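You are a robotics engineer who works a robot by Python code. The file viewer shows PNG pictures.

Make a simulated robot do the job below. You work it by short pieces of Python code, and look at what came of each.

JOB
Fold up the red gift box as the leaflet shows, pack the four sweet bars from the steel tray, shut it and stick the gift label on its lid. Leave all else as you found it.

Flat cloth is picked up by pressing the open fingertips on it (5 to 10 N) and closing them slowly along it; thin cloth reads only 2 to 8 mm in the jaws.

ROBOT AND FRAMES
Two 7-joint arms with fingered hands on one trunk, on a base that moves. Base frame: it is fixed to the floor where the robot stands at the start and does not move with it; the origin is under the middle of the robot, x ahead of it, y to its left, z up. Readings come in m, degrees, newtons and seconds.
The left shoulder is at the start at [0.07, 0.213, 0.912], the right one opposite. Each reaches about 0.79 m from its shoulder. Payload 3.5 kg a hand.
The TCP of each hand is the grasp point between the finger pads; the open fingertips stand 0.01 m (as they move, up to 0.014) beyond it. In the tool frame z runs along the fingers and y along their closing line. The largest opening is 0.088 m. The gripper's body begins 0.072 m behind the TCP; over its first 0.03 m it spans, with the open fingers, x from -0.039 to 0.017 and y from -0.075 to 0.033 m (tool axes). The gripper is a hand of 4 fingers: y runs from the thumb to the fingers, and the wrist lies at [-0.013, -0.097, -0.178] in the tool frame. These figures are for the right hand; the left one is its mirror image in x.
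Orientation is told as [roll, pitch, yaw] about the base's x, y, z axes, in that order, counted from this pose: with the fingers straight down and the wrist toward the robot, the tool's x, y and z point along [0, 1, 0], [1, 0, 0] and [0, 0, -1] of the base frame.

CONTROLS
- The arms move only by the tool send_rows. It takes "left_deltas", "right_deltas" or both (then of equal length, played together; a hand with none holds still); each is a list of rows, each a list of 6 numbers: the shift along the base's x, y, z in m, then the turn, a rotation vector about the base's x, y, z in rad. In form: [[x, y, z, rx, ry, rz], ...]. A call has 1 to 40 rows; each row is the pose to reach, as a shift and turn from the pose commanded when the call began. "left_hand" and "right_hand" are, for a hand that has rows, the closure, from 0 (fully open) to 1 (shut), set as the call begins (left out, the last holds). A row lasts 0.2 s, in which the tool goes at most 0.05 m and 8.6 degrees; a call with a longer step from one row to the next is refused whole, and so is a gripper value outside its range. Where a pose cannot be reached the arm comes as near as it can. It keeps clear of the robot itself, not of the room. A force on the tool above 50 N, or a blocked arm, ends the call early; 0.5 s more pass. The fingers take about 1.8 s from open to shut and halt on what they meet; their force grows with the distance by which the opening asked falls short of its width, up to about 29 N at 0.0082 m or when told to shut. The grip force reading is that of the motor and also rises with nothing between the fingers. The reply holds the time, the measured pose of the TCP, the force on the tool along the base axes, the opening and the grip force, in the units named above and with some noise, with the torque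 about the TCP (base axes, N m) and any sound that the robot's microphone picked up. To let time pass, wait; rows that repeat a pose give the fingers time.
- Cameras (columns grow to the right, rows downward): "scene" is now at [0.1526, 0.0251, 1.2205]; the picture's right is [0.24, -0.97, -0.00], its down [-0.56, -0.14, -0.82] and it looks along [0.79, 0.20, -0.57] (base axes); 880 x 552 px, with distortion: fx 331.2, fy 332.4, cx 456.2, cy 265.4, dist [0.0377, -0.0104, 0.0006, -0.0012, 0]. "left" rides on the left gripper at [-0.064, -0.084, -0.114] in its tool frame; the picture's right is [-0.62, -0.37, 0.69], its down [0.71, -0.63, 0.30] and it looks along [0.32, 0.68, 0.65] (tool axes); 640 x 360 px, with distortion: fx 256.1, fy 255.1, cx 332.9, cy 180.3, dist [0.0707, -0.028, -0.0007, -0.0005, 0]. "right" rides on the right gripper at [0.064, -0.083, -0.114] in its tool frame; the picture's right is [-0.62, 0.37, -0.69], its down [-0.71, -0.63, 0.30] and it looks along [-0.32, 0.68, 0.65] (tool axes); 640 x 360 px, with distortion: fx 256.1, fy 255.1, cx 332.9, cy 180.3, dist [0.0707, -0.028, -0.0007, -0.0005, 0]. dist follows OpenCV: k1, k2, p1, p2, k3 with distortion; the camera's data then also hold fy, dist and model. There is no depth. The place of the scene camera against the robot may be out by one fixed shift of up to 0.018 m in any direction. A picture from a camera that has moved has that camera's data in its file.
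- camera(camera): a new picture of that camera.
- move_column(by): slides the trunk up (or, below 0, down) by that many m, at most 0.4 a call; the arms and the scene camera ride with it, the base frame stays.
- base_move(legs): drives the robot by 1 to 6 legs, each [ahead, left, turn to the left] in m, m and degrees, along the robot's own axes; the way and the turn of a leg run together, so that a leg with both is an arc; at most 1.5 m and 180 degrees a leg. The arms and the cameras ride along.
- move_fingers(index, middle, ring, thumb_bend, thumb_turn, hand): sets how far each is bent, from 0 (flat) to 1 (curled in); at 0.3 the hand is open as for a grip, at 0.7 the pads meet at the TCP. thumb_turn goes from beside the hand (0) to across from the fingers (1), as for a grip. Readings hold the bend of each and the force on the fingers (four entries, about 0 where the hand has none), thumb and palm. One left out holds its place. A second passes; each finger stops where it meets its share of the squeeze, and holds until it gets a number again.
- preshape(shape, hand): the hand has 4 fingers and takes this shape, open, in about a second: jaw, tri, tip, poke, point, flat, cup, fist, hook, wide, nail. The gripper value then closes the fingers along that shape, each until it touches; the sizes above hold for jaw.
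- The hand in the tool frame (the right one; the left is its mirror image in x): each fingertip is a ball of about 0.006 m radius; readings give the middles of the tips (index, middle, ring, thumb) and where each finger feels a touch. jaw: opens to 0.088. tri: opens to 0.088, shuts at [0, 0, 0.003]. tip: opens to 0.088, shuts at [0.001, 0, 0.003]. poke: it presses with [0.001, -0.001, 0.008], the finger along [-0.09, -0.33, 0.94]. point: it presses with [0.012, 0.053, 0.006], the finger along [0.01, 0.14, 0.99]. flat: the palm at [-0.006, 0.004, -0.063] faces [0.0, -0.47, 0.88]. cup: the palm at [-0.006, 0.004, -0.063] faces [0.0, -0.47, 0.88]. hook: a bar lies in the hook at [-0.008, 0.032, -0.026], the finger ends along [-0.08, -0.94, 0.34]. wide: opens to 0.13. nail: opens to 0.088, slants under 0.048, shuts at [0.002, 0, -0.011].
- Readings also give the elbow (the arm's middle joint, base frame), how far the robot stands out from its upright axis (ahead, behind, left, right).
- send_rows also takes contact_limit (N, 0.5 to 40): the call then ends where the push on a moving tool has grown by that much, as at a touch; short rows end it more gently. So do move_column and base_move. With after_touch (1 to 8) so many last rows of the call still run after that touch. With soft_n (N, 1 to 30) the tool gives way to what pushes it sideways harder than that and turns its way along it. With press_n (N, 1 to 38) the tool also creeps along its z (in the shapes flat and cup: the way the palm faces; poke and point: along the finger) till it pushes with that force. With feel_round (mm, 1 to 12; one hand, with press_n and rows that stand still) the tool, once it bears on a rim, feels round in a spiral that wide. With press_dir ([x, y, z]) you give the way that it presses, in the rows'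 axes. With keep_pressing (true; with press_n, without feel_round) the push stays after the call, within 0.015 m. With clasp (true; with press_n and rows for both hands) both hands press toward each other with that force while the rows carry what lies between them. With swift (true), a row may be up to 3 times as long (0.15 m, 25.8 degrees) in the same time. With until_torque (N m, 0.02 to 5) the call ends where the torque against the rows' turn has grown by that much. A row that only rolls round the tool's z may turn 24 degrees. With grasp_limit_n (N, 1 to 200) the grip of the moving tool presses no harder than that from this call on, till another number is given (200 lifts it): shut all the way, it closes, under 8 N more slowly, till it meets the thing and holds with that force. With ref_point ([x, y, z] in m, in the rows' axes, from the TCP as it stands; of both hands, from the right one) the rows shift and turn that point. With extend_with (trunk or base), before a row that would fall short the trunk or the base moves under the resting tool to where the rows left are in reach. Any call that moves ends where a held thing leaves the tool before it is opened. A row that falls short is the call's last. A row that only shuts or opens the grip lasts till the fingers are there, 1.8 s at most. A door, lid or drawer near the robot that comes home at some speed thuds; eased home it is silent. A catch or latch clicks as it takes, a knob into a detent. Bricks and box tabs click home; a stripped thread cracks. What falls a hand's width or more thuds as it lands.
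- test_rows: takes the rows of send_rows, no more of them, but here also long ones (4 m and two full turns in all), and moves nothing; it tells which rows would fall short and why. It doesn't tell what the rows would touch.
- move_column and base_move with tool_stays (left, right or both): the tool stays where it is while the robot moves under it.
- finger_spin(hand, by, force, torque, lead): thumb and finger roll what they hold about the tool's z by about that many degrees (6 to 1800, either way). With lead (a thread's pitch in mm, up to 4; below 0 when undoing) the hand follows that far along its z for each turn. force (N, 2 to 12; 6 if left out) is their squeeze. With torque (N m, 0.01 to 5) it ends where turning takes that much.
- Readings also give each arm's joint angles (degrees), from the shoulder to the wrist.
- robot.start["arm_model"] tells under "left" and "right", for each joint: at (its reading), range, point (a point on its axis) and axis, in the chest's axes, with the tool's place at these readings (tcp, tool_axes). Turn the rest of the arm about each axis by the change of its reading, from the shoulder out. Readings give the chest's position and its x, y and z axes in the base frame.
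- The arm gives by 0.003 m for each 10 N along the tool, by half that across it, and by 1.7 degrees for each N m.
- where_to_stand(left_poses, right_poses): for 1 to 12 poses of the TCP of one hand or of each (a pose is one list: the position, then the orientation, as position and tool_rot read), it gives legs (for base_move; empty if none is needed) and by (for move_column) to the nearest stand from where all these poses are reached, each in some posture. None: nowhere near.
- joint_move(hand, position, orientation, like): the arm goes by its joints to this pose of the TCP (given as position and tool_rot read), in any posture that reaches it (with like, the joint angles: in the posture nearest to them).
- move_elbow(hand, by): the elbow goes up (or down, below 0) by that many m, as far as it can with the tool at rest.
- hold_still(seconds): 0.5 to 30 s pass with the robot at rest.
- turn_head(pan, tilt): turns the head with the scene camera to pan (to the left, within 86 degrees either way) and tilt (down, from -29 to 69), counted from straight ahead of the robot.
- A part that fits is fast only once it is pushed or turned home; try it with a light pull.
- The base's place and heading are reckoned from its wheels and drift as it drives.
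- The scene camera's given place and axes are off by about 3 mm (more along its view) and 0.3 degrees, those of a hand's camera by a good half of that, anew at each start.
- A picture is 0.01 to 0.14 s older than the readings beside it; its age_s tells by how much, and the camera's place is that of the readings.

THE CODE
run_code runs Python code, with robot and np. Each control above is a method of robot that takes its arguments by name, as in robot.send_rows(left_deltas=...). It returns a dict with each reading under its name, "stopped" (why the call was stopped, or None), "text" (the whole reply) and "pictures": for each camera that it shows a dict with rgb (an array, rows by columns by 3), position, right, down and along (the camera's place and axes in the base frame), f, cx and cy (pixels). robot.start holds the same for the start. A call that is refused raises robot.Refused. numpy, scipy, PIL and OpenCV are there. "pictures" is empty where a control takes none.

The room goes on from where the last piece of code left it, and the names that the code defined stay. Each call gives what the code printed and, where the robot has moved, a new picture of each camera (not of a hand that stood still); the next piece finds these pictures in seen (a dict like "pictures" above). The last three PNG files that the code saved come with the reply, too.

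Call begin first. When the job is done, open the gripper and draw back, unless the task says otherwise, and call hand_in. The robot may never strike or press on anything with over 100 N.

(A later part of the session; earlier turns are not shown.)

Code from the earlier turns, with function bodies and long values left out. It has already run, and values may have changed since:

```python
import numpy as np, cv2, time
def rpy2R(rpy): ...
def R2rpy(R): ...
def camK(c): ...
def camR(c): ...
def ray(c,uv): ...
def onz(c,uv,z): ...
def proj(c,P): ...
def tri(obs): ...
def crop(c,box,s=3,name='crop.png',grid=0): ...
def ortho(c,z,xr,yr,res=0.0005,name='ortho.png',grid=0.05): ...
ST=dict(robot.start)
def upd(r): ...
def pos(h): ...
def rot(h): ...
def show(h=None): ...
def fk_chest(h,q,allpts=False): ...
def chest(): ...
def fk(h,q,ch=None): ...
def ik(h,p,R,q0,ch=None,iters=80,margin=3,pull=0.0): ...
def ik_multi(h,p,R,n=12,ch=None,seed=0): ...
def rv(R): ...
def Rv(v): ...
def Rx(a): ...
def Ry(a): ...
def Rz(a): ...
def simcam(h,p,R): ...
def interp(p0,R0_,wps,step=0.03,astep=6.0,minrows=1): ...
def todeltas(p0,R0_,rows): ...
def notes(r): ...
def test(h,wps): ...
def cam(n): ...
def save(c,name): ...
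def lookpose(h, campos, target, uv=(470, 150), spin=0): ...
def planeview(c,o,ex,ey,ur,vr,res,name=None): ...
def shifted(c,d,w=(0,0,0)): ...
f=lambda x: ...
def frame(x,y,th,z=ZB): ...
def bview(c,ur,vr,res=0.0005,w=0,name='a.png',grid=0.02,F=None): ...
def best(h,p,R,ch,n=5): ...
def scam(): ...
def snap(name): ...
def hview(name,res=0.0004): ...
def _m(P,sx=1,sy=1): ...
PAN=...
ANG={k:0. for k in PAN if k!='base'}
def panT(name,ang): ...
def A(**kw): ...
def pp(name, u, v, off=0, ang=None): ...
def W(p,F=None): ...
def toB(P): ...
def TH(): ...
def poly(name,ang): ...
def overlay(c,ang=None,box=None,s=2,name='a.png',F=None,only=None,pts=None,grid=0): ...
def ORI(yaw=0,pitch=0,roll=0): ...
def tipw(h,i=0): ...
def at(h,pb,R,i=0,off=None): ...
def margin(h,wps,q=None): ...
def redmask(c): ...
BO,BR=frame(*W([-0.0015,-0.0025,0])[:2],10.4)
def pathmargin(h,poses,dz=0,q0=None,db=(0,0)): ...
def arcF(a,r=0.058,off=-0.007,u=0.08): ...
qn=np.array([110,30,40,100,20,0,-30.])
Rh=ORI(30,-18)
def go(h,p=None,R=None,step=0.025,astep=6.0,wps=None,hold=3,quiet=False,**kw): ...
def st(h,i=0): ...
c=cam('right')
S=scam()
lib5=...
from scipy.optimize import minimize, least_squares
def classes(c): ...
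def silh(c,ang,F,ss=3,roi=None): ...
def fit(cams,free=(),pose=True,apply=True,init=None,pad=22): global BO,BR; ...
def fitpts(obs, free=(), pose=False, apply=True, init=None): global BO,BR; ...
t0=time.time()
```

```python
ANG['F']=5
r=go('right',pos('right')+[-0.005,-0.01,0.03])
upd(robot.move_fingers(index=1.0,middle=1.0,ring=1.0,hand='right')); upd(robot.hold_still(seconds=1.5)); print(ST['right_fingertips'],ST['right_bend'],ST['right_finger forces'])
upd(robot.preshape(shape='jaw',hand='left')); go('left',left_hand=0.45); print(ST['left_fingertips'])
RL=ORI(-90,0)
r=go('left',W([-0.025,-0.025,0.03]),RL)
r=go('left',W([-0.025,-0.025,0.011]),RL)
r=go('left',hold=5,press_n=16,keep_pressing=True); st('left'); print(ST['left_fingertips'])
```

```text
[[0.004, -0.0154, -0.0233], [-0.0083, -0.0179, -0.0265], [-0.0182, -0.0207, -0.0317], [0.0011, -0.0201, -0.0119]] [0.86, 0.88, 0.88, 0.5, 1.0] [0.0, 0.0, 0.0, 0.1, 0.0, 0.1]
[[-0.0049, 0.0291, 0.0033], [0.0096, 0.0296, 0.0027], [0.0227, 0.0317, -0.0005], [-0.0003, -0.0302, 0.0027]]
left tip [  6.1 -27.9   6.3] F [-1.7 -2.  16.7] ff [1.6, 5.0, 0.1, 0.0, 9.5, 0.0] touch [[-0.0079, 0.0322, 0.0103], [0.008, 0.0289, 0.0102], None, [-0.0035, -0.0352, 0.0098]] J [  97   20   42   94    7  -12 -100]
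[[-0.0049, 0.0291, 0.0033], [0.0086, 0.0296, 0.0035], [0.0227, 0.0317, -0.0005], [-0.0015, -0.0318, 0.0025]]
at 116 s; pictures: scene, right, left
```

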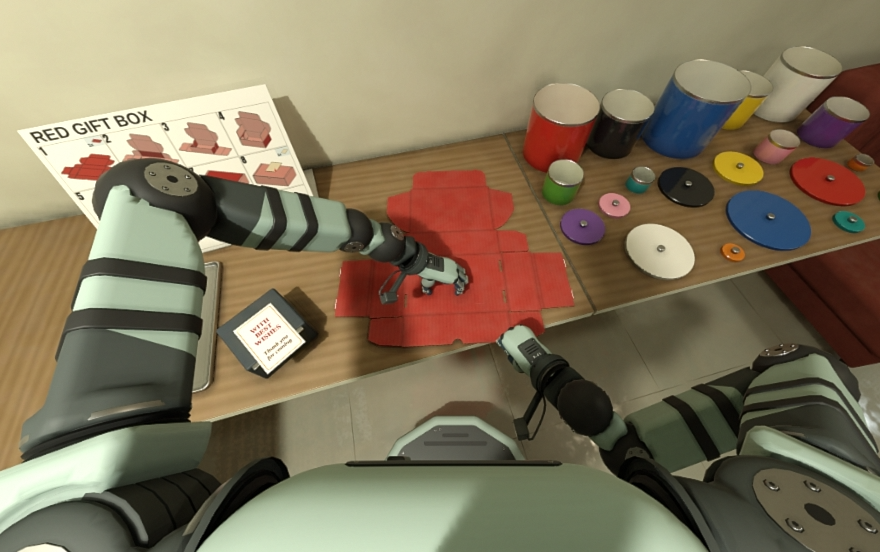

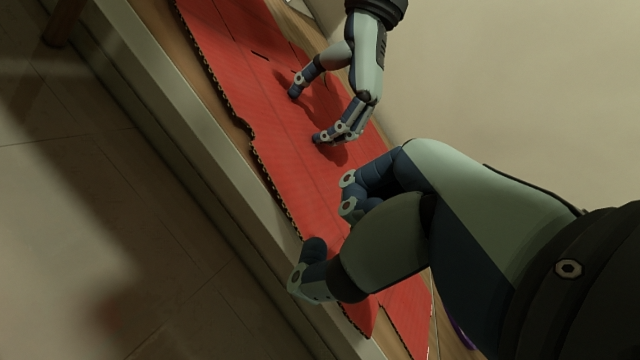

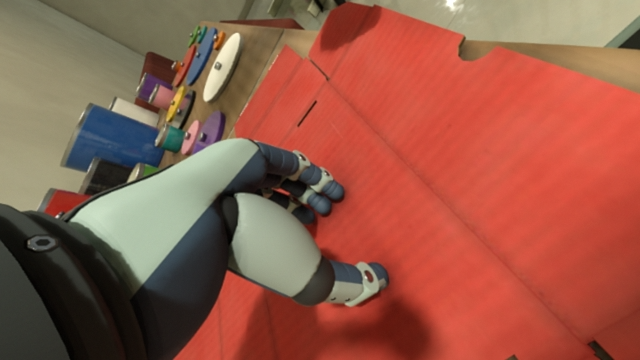

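```python
def hookshape(h,g=0.7,index=0.0):
    upd(robot.preshape(shape='nail',hand=h)); go(h,hold=3,**{h+'_hand':g})
    if index is not None:
        upd(robot.move_fingers(index=index,hand=h)); upd(robot.hold_still(seconds=1.5))
    print(h,ST[h+'_fingertips'],ST[h+'_bend'])
print(ST['right_fingertips'])
hookshape('right')
st('left')
Rh=ORI(22,-18)
wps=[at('right',[0.095,-0.165,0.02],Rh,3),at('right',[0.095,-0.160,-0.006],Rh,3)]
print(margin('right',wps)); r=go('right',wps=wps,step=0.01); st('right',3)
```

```text
[[0.0041, -0.0051, -0.0475], [-0.0079, -0.0063, -0.0477], [-0.0213, -0.0088, -0.0523], [0.0011, -0.0201, -0.0119]]
right [[0.0099, 0.0809, -0.0207], [-0.0069, -0.0033, -0.0386], [-0.0205, -0.0059, -0.0457], [0.0016, -0.0204, -0.0113]] [0.0, 0.93, 0.95, 0.4, 1.0]
left tip [  5.5 -27.1   6.6] F [ 1.5 -0.5 16.2] ff [9.0, 0.0, 0.0, 0.0, 7.6, 0.0] touch [[-0.0075, 0.0284, 0.0103], None, None, [-0.0037, -0.0234, 0.0088]] J [  97   21   42   94    6  -12 -100]
([10, 15], array([  48.,   44.,   51.,  128.,  -69.,   48., -148.]))
right tip [  96.2 -158.4   -4.8] F [ 0.6  1.3 -0.9] ff [0.0, 0.0, 0.1, 0.0, 0.0, 0.0] touch None J [  49   45   51  129  -67   48 -147]
at 125 s; pictures: scene, right, left
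```

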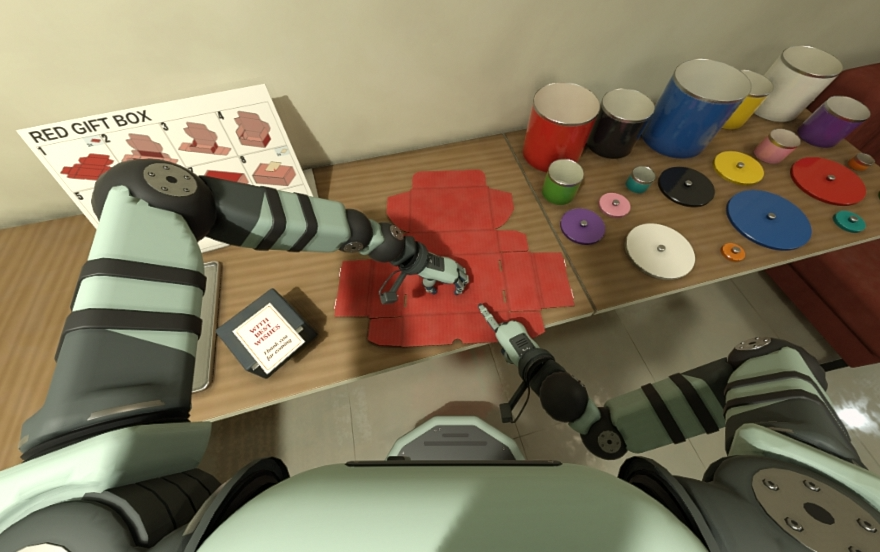

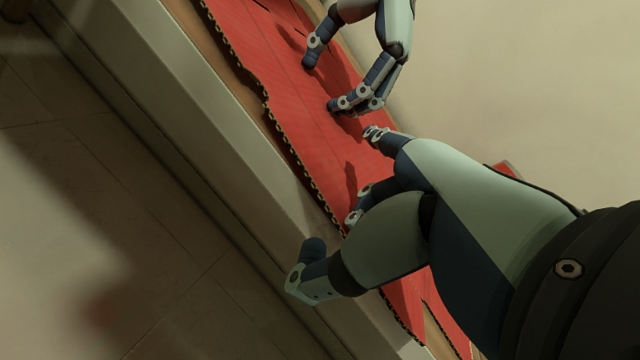

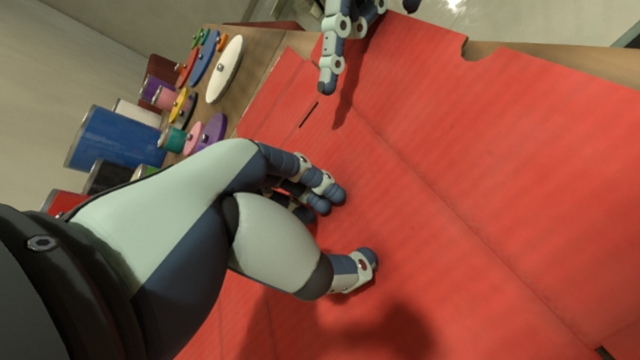

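```python
r=go('right',*at('right',[0.093,-0.134,-0.005],Rh,3),step=0.006); st('right',3)
for a0,a1 in ((8,20),(20,40),(40,60),(60,80)):
    r=go('right',wps=[at('right',arcF(a,0.057,-0.0075,0.09),Rh,3) for a in np.arange(a0,a1+1,4)],step=0.006); st('right',3); st('left')
c=cam('left'); overlay(c,A(F=80),s=2,pts=[tipw('right',3)]);
```

```text
right tip [  92.3 -137.3   -6.6] F [ 0.3 -2.5  1.1] ff [0.1, 0.0, 0.1, 0.0, 3.0, 0.1] touch [None, None, None, [-0.0022, -0.0168, -0.0045]] J [  53   44   52  126  -59   51 -138]
right tip [  92.2 -129.2   10.6] F [ 0.2 -2.4 -3.3] ff [0.0, 0.0, 0.0, 0.1, 4.3, 0.0] touch [None, None, None, [0.0012, -0.021, -0.0137]] J [  56   46   53  129  -56   53 -137]
left tip [  4.5 -27.2   7.2] F [ 1.1 -0.4 17.6] ff [9.1, 0.0, 0.0, 0.0, 7.4, 0.0] touch [[-0.009, 0.0287, 0.0099], None, None, [-0.0039, -0.025, 0.0091]] J [  97   21   42   94    6  -12 -100]
right tip [  90.1 -120.7   27.8] F [ 2.1 -0.8 -5.2] ff [0.0, 0.0, 0.1, 0.1, 4.7, 0.0] touch [None, None, None, [-0.0012, -0.0198, -0.0121]] J [  60   46   53  132  -52   56 -134]
left tip [  4.6 -27.1   7.2] F [ 1.2  0.2 16.2] ff [9.6, 0.1, 0.0, 0.0, 7.3, 0.0] touch [[-0.0081, 0.0286, 0.0097], None, None, [-0.0042, -0.0245, 0.0087]] J [  97   21   42   94    6  -12 -100]
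right tip [  89.1 -108.7   48.6] F [ 0.1 -2.  -4.3] ff [0.1, 0.0, 0.1, 0.1, 4.3, 0.1] touch [None, None, None, [0.0, -0.0191, -0.0114]] J [  65   49   56  133  -41   58 -125]
left tip [  4.5 -27.1   7.2] F [ 0.2  0.9 16. ] ff [9.0, 0.0, 0.1, 0.0, 7.2, 0.0] touch [[-0.0082, 0.0284, 0.0097], None, None, [-0.0045, -0.025, 0.0092]] J [  97   21   42   94    6  -12 -100]
right tip [ 87.7 -93.7  54.7] F [ 0.9 -3.8 -1.3] ff [0.0, 0.0, 0.0, 0.1, 3.5, 0.0] touch [None, None, None, [-0.0018, -0.0204, -0.0048]] J [  70   50   58  132  -27   58 -112]
left tip [  4.9 -25.9   6.6] F [ 0.7  1.6 17.1] ff [8.9, 0.1, 0.0, 0.1, 7.5, 0.0] touch [[-0.008, 0.0275, 0.0103], None, None, [-0.004, -0.0256, 0.0095]] J [  97   21   42   94    6  -12 -100]
at 134 s; pictures: scene, right, a.png
```

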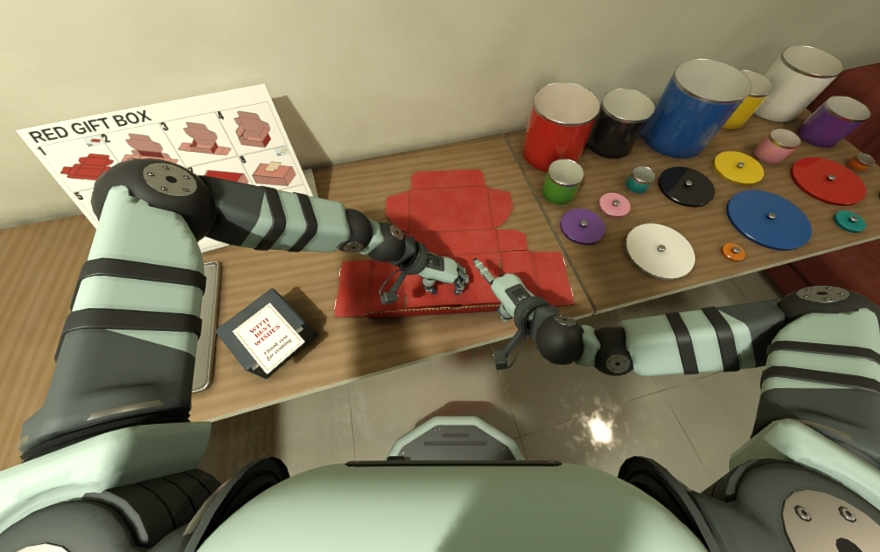

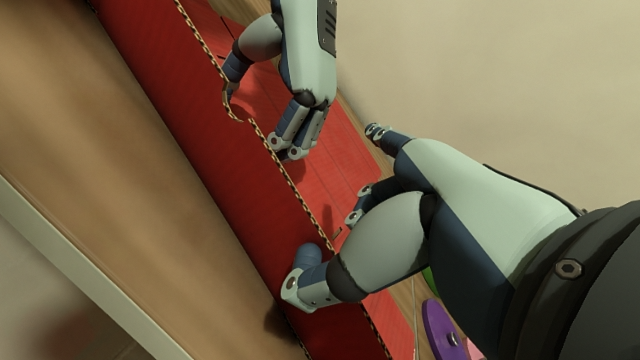

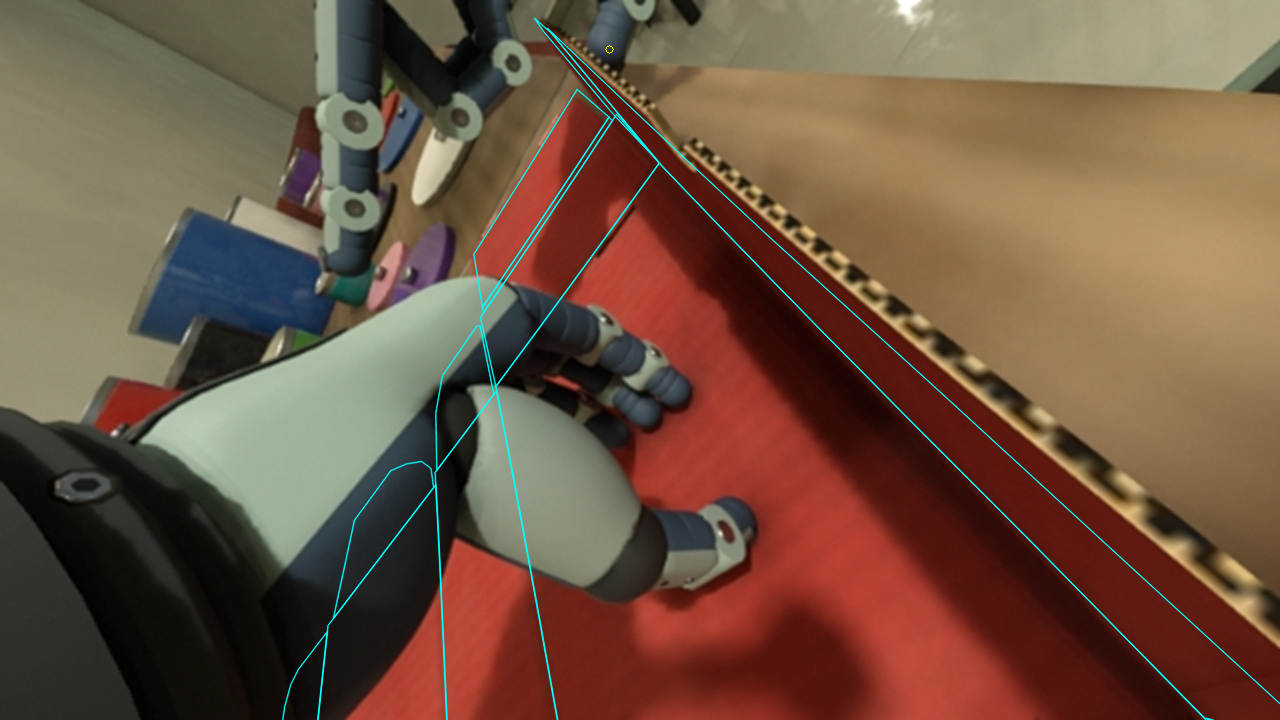

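```python
def tipang(h,i,hinge_v=-0.0735,sg=-1,off=0.0075):
    t=toB(tipw(h,i)); d=sg*(t[1]-hinge_v); r=np.hypot(d,t[2]); return np.degrees(np.arctan2(t[2],d)+np.arcsin(off/r))
r=go('right',wps=[at('right',arcF(a,0.057,-0.0075,0.09),Rh,3) for a in np.arange(84,115,4)],step=0.006); st('right',3); st('left'); print(tipang('right',3))
c1=cam('left')
for a in (104,96,88,80,66):
    r=go('right',*at('right',arcF(a,0.057,-0.0075,0.09),Rh,3),step=0.004); print(round(tipang('right',3),1),ST['right_finger forces'][4])
c=cam('left'); cr=cam('right'); fit([c,cr],['F'],pose=False,init=dict(F=85))
overlay(c,s=2,name='a.png'); overlay(cr,s=2,name='b.png');
```

```text
right tip [ 88.6 -56.3  56.2] F [-0.7 -4.9 -1.6] ff [0.1, 0.0, 0.0, 0.0, 4.3, 0.0] touch [None, None, None, [-0.001, -0.0182, -0.0036]] J [ 75  48  61 126 -10  54 -95]
left tip [  4.8 -25.8   6.6] F [ 0.7  1.3 16.8] ff [8.6, 0.1, 0.1, 0.0, 7.7, 0.1] touch [[-0.008, 0.0274, 0.0095], None, None, [-0.0033, -0.0252, 0.0091]] J [  97   21   42   94    6  -12 -100]
114.40343665086593
103.9 3.0
96.3 1.6
87.8 0.9
81.2 0.4
66.3 0.0
fit: shift(box mm) [0. 0.] turn 0 {'F': np.float64(77.3)} cost 688.4
at 143 s; pictures: scene, right, a.png, b.png
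```

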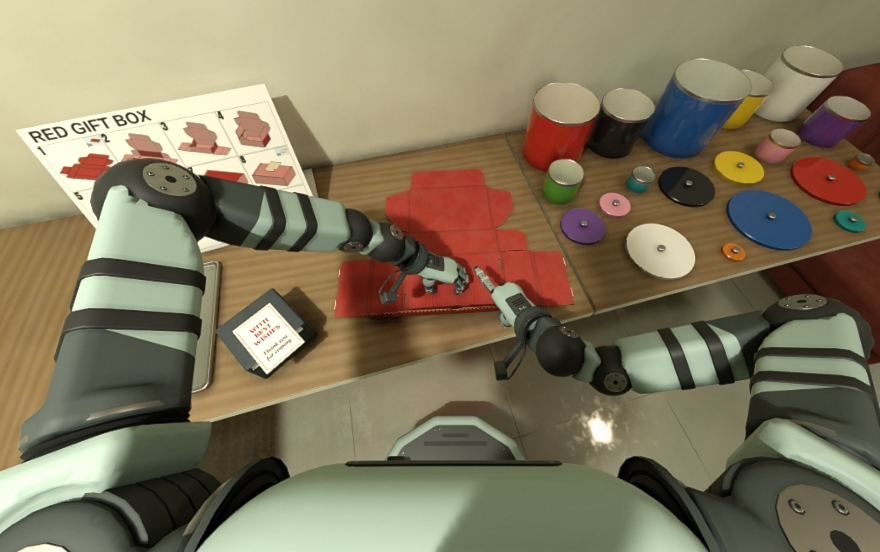

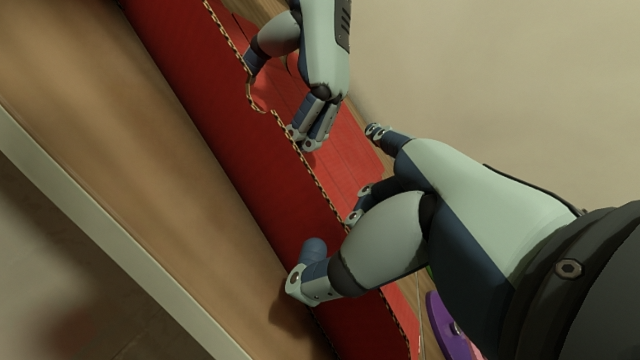

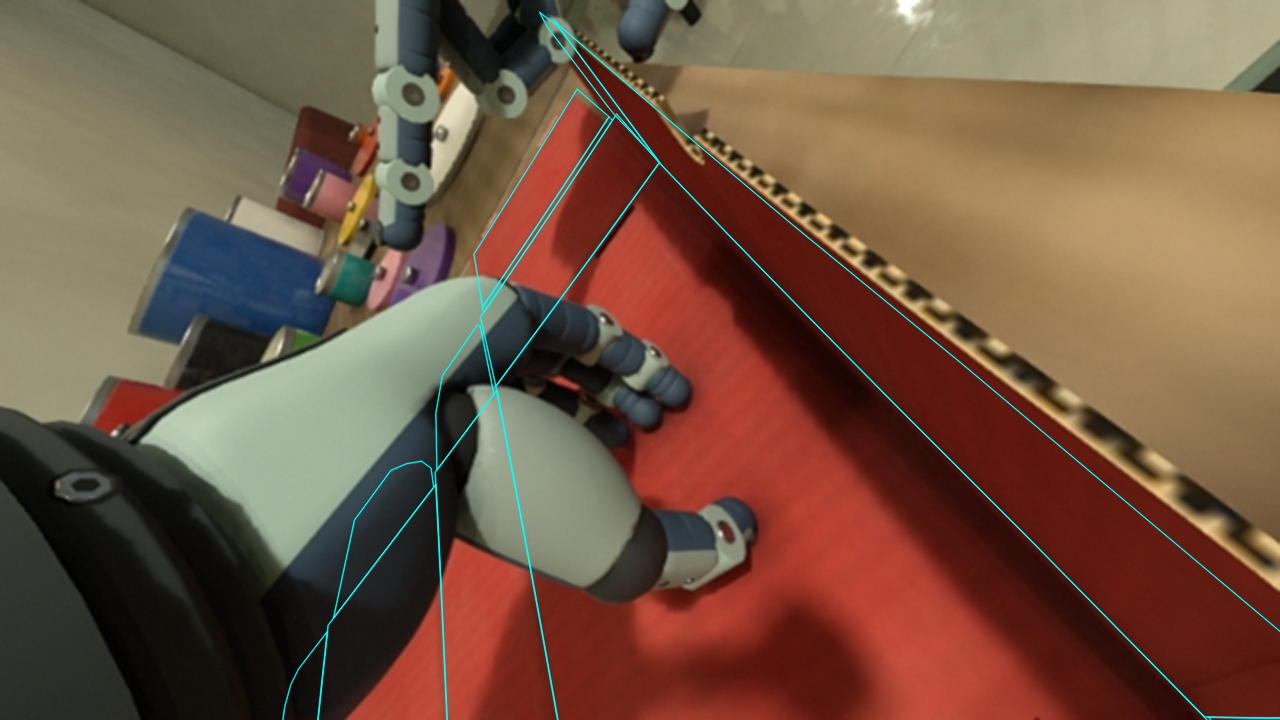

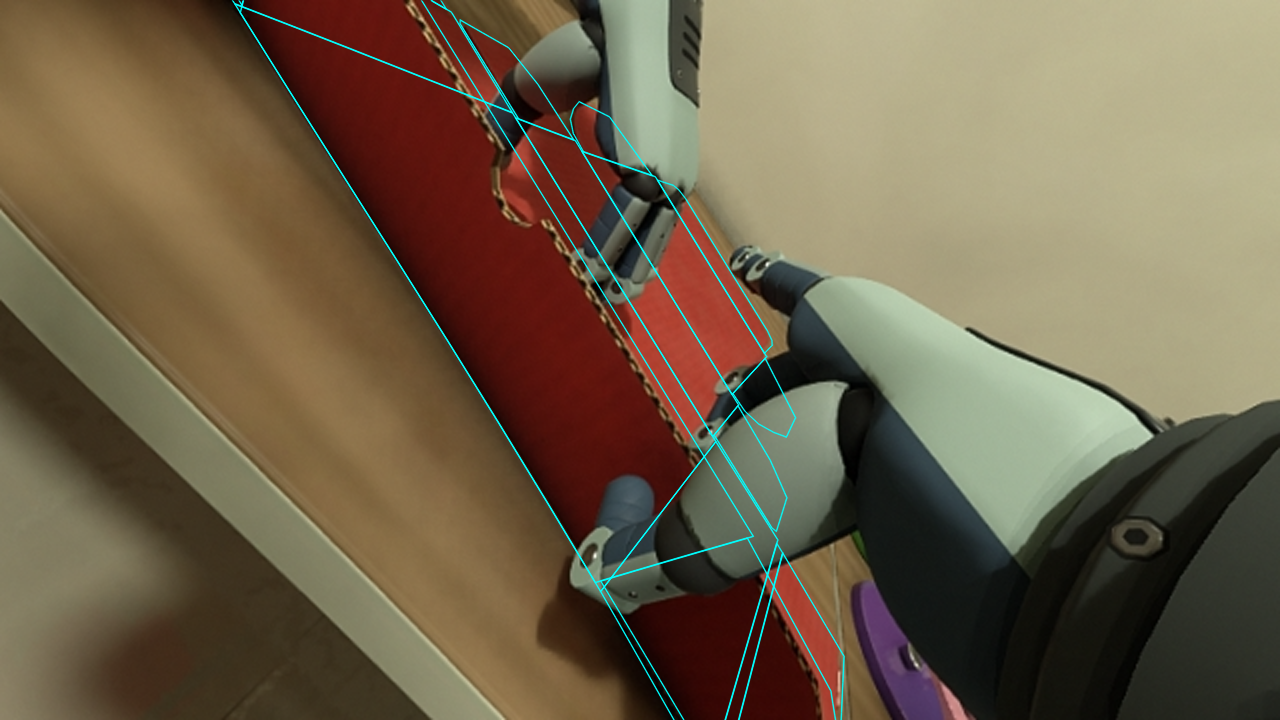

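```python
ANG['F']=76
def unpress(h,up=0.02):
    return go(h,pos(h)+[0,0,up],step=0.008)
def press(h,pb,R,n=16,g=0.45,w0=0.03):
    go(h,W([pb[0],pb[1],w0]),R,**{h+'_hand':g}); go(h,W([pb[0],pb[1],0.011]),R,step=0.01)
    r=go(h,hold=4,press_n=n,keep_pressing=True); st(h); return r
unpress('left'); press('left',[-0.03,0.01],RL,14)
r=go('right',wps=[at('right',arcF(a,0.057,-0.0075,0.09),Rh,3) for a in list(np.arange(76,127,5))+[128]],step=0.006); st('right',3); st('left'); print(tipang('right',3))
for a in (115,104,96,90,84):
    r=go('right',*at('right',arcF(a,0.057,-0.0075,0.09),Rh,3),step=0.004); print(round(tipang('right',3),1),ST['right_finger forces'][4])
r=go('right',pos('right')+BR@[0,-0.008,0.035],step=0.01)
c=cam('left'); cr=cam('right'); S=scam(); fit([S],pose=True,init=dict(F=88))
overlay(c,s=2,name='a.png'); overlay(cr,s=2,name='b.png');
```

```text
left tip [4.3 6.4 5.9] F [-0.8 -1.1 14. ] ff [5.7, 1.5, 0.1, 0.1, 6.1, 0.0] touch [[-0.0087, 0.0327, 0.0088], [0.0066, 0.0279, 0.0102], None, [-0.0032, -0.0366, 0.009]] J [  97   19   41   86    6  -18 -100]
right tip [ 88.6 -49.9  49.6] F [-0.  -3.5  1.2] ff [0.0, 0.0, 0.0, 0.0, 3.9, 0.0] touch [None, None, None, [-0.0024, -0.0188, -0.0047]] J [ 75  47  60 124 -11  53 -95]
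left tip [2.2 5.9 6.5] F [-0.8  0.4 13.6] ff [0.7, 5.8, 0.0, 0.0, 6.9, 0.0] touch [[-0.0078, 0.0322, 0.0101], [0.0061, 0.0295, 0.01], None, [-0.0017, -0.0336, 0.0093]] J [  97   19   41   86    6  -18 -100]
123.30154035313289
116.2 2.4
105.4 1.0
97.2 1.1
91.7 0.2
84.2 0.0
fit: shift(box mm) [0.4 0.3] turn 1.03 {} cost 133.9
at 161 s; pictures: scene, right, left, a.png, b.png
```

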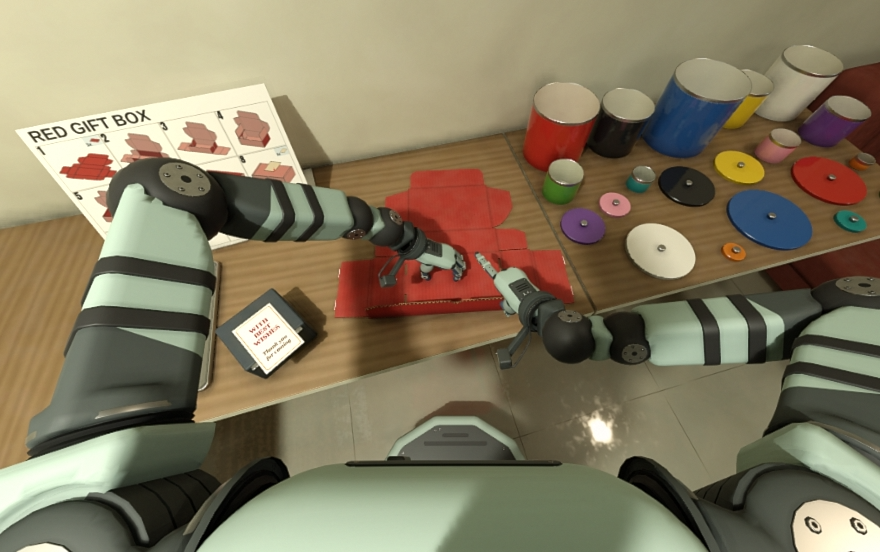

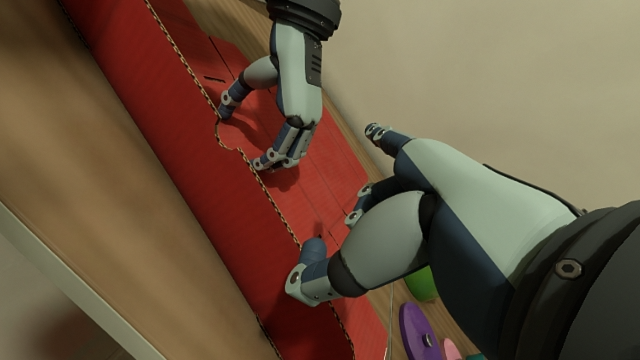

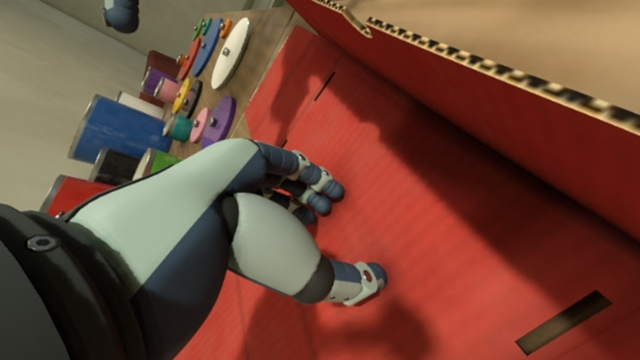

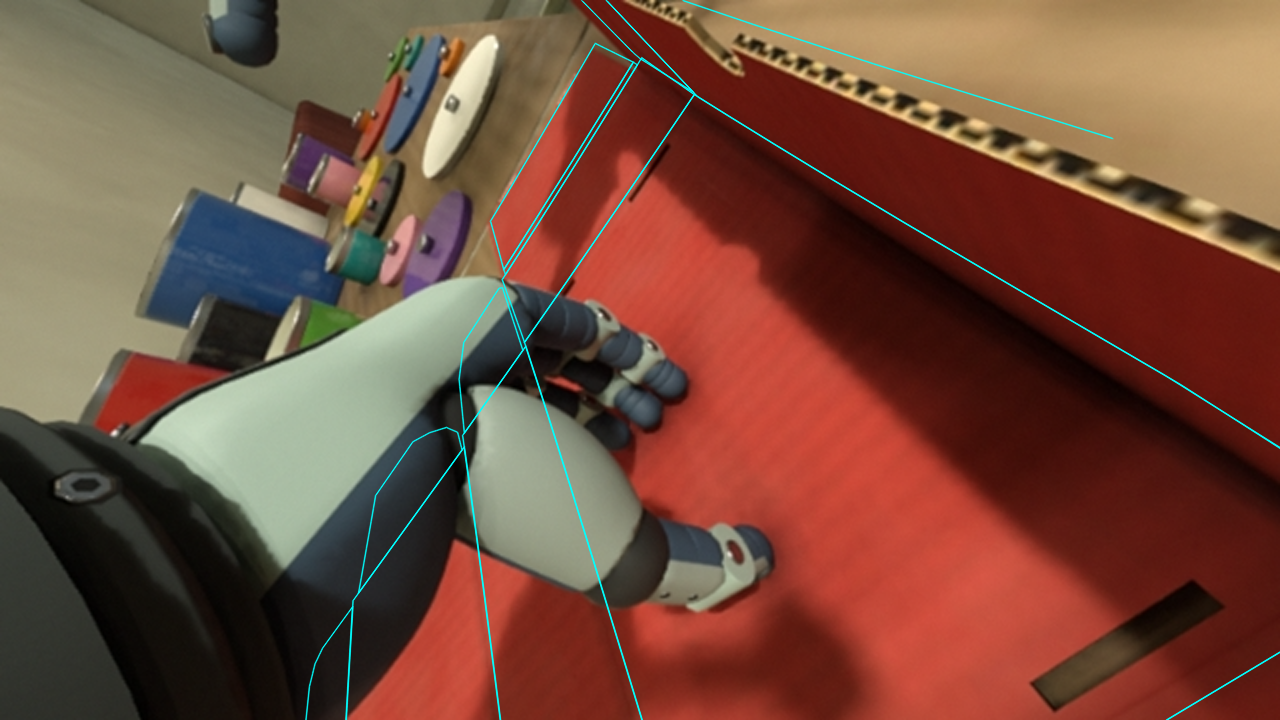

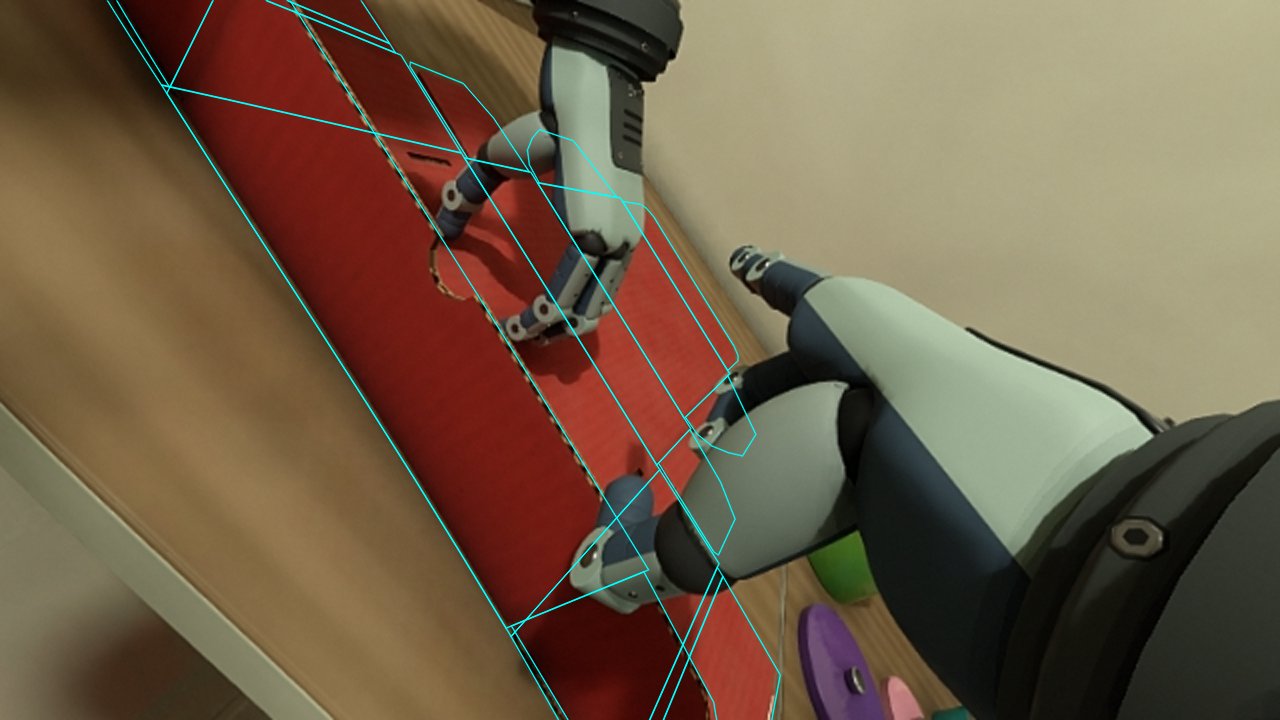

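```python
ANG['F']=91
r=go('right',pos('right')+BR@[0.06,0.06,0.05])
unpress('left',0.10)
def hookB(b,l,u=125,v=262,off=-7.5): return pp('WR',u,v,off,A(B=b,lid=l))
ioff=np.array([0.001,0.02,-0.0103])
for db in (0,0.04):
  for dz in (-0.2,-0.14,-0.08,0):
    out=[]
    for yaw in (0,20,40):
        out.append([pathmargin('right',[at('right',hookB(b,l),ORI(yaw,0),off=ioff)],dz,qn,(db,0))[0] for b,l in ((0,0),(40,28),(80,28),(105,28),(128,28))])
    print(db,dz,out, pathmargin('left',[(W([-0.03,-0.025,0.01]),RL)],dz,qn,(db,0))[0],pathmargin('left',[(W([-0.22,-0.0,0.01]),RL)],dz,qn,(db,0))[0])
```

```text
0 -0.2 [[22, 33, 17, 10, -1], [27, 36, 17, 10, -1], [-1, 40, 20, 12, 9]] 36 29
0 -0.14 [[21, 35, 23, 13, -1], [26, 40, 23, 15, -1], [-1, 42, 25, 18, -1]] 37 38
0 -0.08 [[18, 35, 30, 11, -1], [14, 41, 30, 12, -1], [-1, 43, 31, 18, -1]] 40 45
0 0 [[-1, 35, 29, 12, -1], [-1, 41, 30, 13, -1], [-1, 42, 36, 18, 10]] 39 53
0.04 -0.2 [[29, 30, 12, 8, -1], [35, 31, 13, 8, -1], [35, 33, 15, 8, -1]] 26 22
0.04 -0.14 [[29, 35, 18, -1, -1], [34, 36, 18, -1, -1], [34, 38, 20, 11, -1]] 27 32
0.04 -0.08 [[27, 39, 20, -1, -1], [32, 42, 21, -1, -1], [32, 45, 27, 8, -1]] 31 35
0.04 0 [[23, 39, 19, -1, -1], [27, 45, 21, -1, -1], [-1, 47, 26, 9, -1]] 39 43
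at 166 s; pictures: scene, right, left
```

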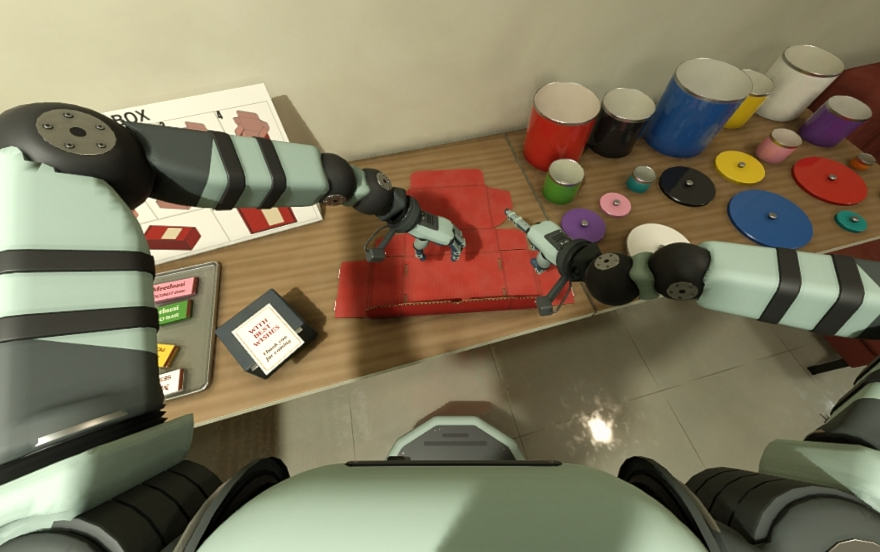

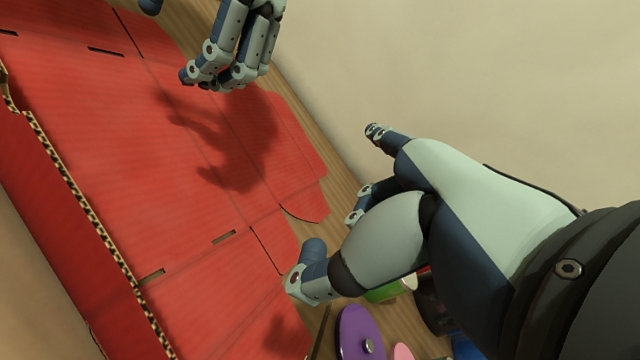

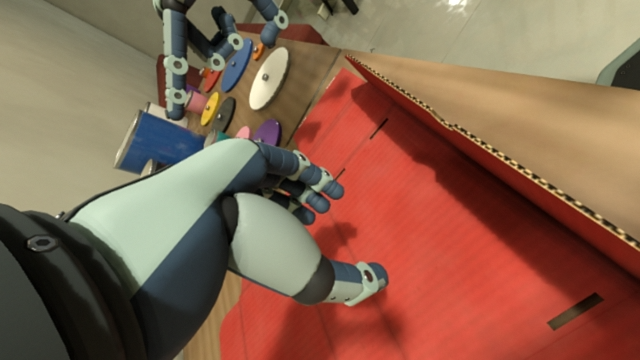

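```python
r=go('right',W([0.13,0.12,0.12]),ORI(10,0))
r=upd(robot.move_column(by=-0.11,tool_stays='both')); print(notes(r)); upd(robot.turn_head(pan=2,tilt=55))
hookshape('right',0.8,None)
upd(robot.move_fingers(thumb_bend=0.15,hand='right')); upd(robot.hold_still(seconds=1.5)); print(ST['right_fingertips'],ST['right_bend'])
RB=ORI(0,0)
r=go('right',*at('right',[0.128,0.29,0.04],RB,0)); st('right')
S=scam(); cr=cam('right'); cl=cam('left'); fit([S,cr],pose=True)
overlay(S,box=(280,120,640,400),s=3,name='a.png',pts=[tipw('right',0)]); overlay(cr,s=2,name='b.png',pts=[tipw('right',0)]);
```

```text
[]
right [[0.0018, 0.015, -0.0095], [-0.0073, -0.0031, -0.0397], [-0.0205, -0.0059, -0.0457], [0.0016, -0.0151, -0.0113]] [0.72, 0.93, 0.95, 0.5, 1.0]
[[0.0018, 0.015, -0.0095], [-0.0073, -0.0031, -0.0397], [-0.0205, -0.0059, -0.0457], [-0.0112, -0.0585, -0.0041]] [0.72, 0.93, 0.95, 0.12, 1.0]
right ['right hand out of reach, approached as far as the arm can: row 8 (row 8: the arm is stretched; short by 0.009 m and 0.0 degrees)']
right tip [127.2 284.6  43.9] F [ 0.1 -0.  -0.4] ff [0.0, 0.2, 0.0, 0.1, 0.1, 0.0] touch None J [ 91  -9   9  12  13 -40 -10]
fit: shift(box mm) [3.3 4.6] turn 0.69 {} cost 308.6
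at 181 s; pictures: scene, right, a.png, b.png
```

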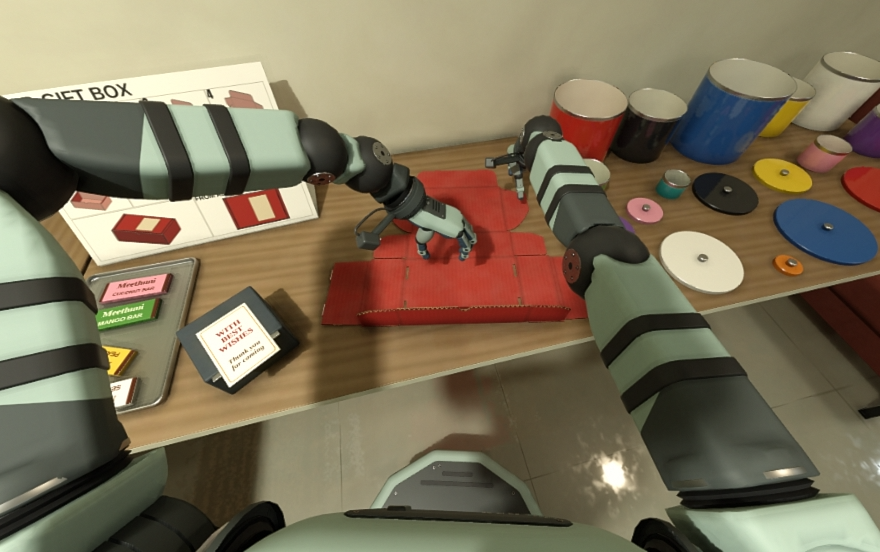

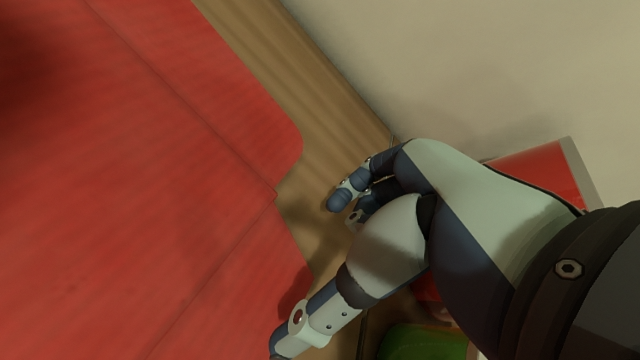

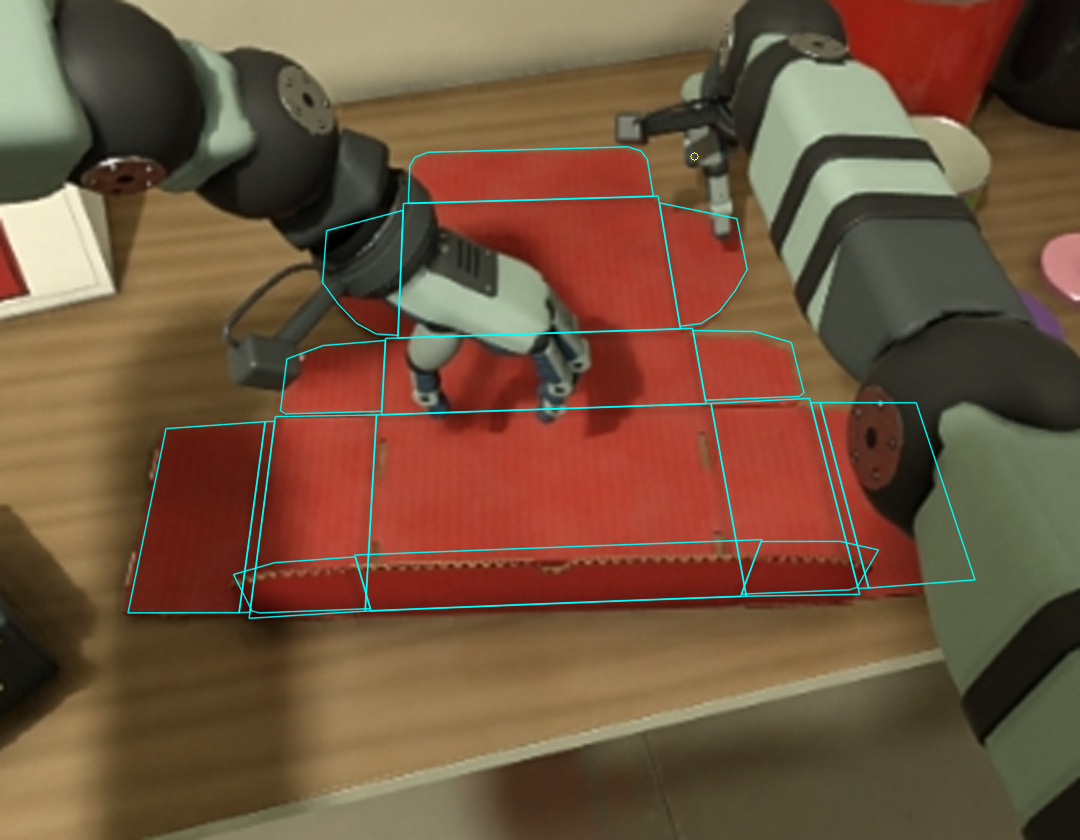

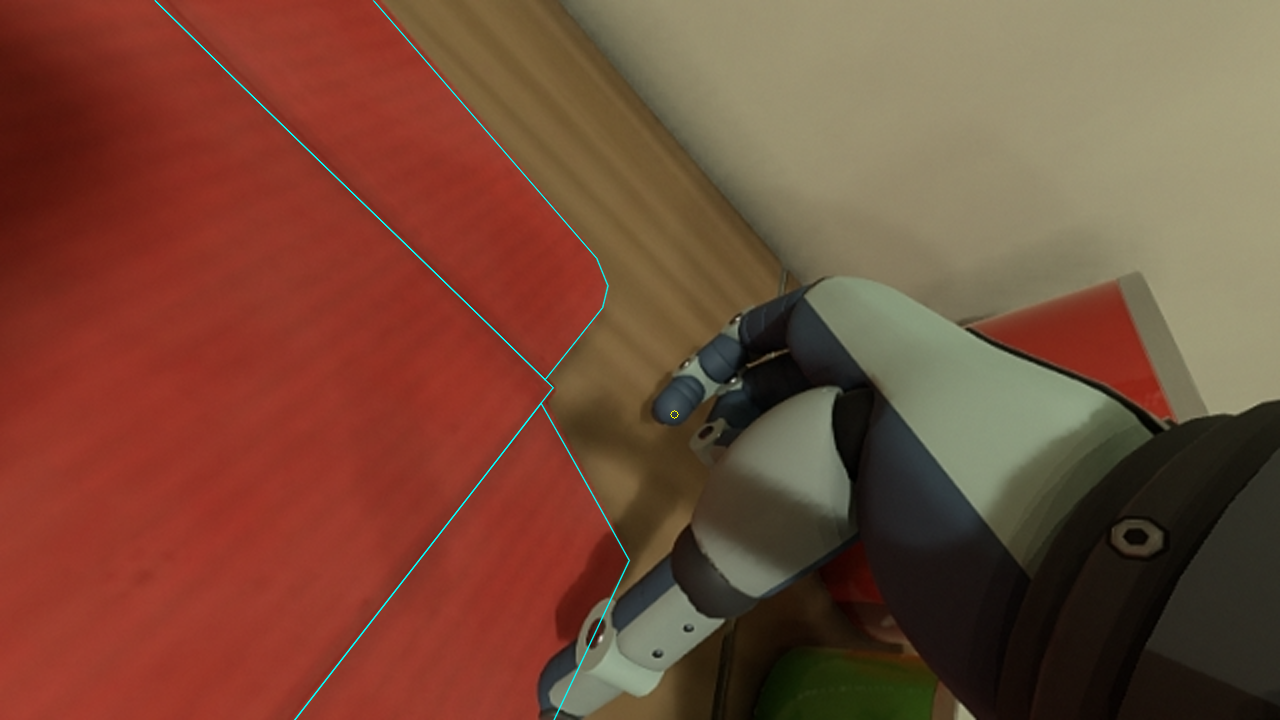

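```python
r=upd(robot.base_move(legs=[[0.055,0,0]],tool_stays='both')); print(notes(r),ST['robot x, y, heading'])
upd(robot.move_fingers(thumb_bend=0.0,hand='right')); upd(robot.hold_still(seconds=1.5)); print(ST['right_fingertips'],ST['right_bend'])
r=go('right',*at('right',[0.128,0.29,0.04],RB,0)); st('right')
S=scam(); cr=cam('right'); cl=cam('left')
fit([S],['F'],apply=False); fit([cl],['F'],apply=False); fit([cr],apply=False)
overlay(S,box=(280,140,640,420),s=3,name='a.png',pts=[tipw('right',0),tipw('left',0),tipw('left',3)]); overlay(cl,s=2,name='b.png',pts=[tipw('left',i) for i in range(4)]);
```

```text
['cut short: leg 1'] [0.2526, -0.0794, 10.6]
[[0.0018, 0.015, -0.0095], [-0.0073, -0.0031, -0.0397], [-0.0205, -0.0059, -0.0457], [-0.0124, -0.0628, -0.007]] [0.72, 0.93, 0.95, 0.01, 1.0]
right tip [128.1 291.7  39.8] F [-0.2  0.1  0.3] ff [0.0, 0.0, 0.1, 0.0, 0.1, 0.1] touch None J [ 93  -8  30  16  32 -31 -33]
fit: shift(box mm) [-2.7 -4.3] turn -0.65 {'F': np.float64(91.0)} cost 126.1
fit: shift(box mm) [ 1.5 -0.6] turn -0.51 {'F': np.float64(88.7)} cost 217.5
fit: shift(box mm) [-0.1 -0.3] turn 0.07 {} cost 27.8
at 186 s; pictures: scene, right, a.png, b.png
```

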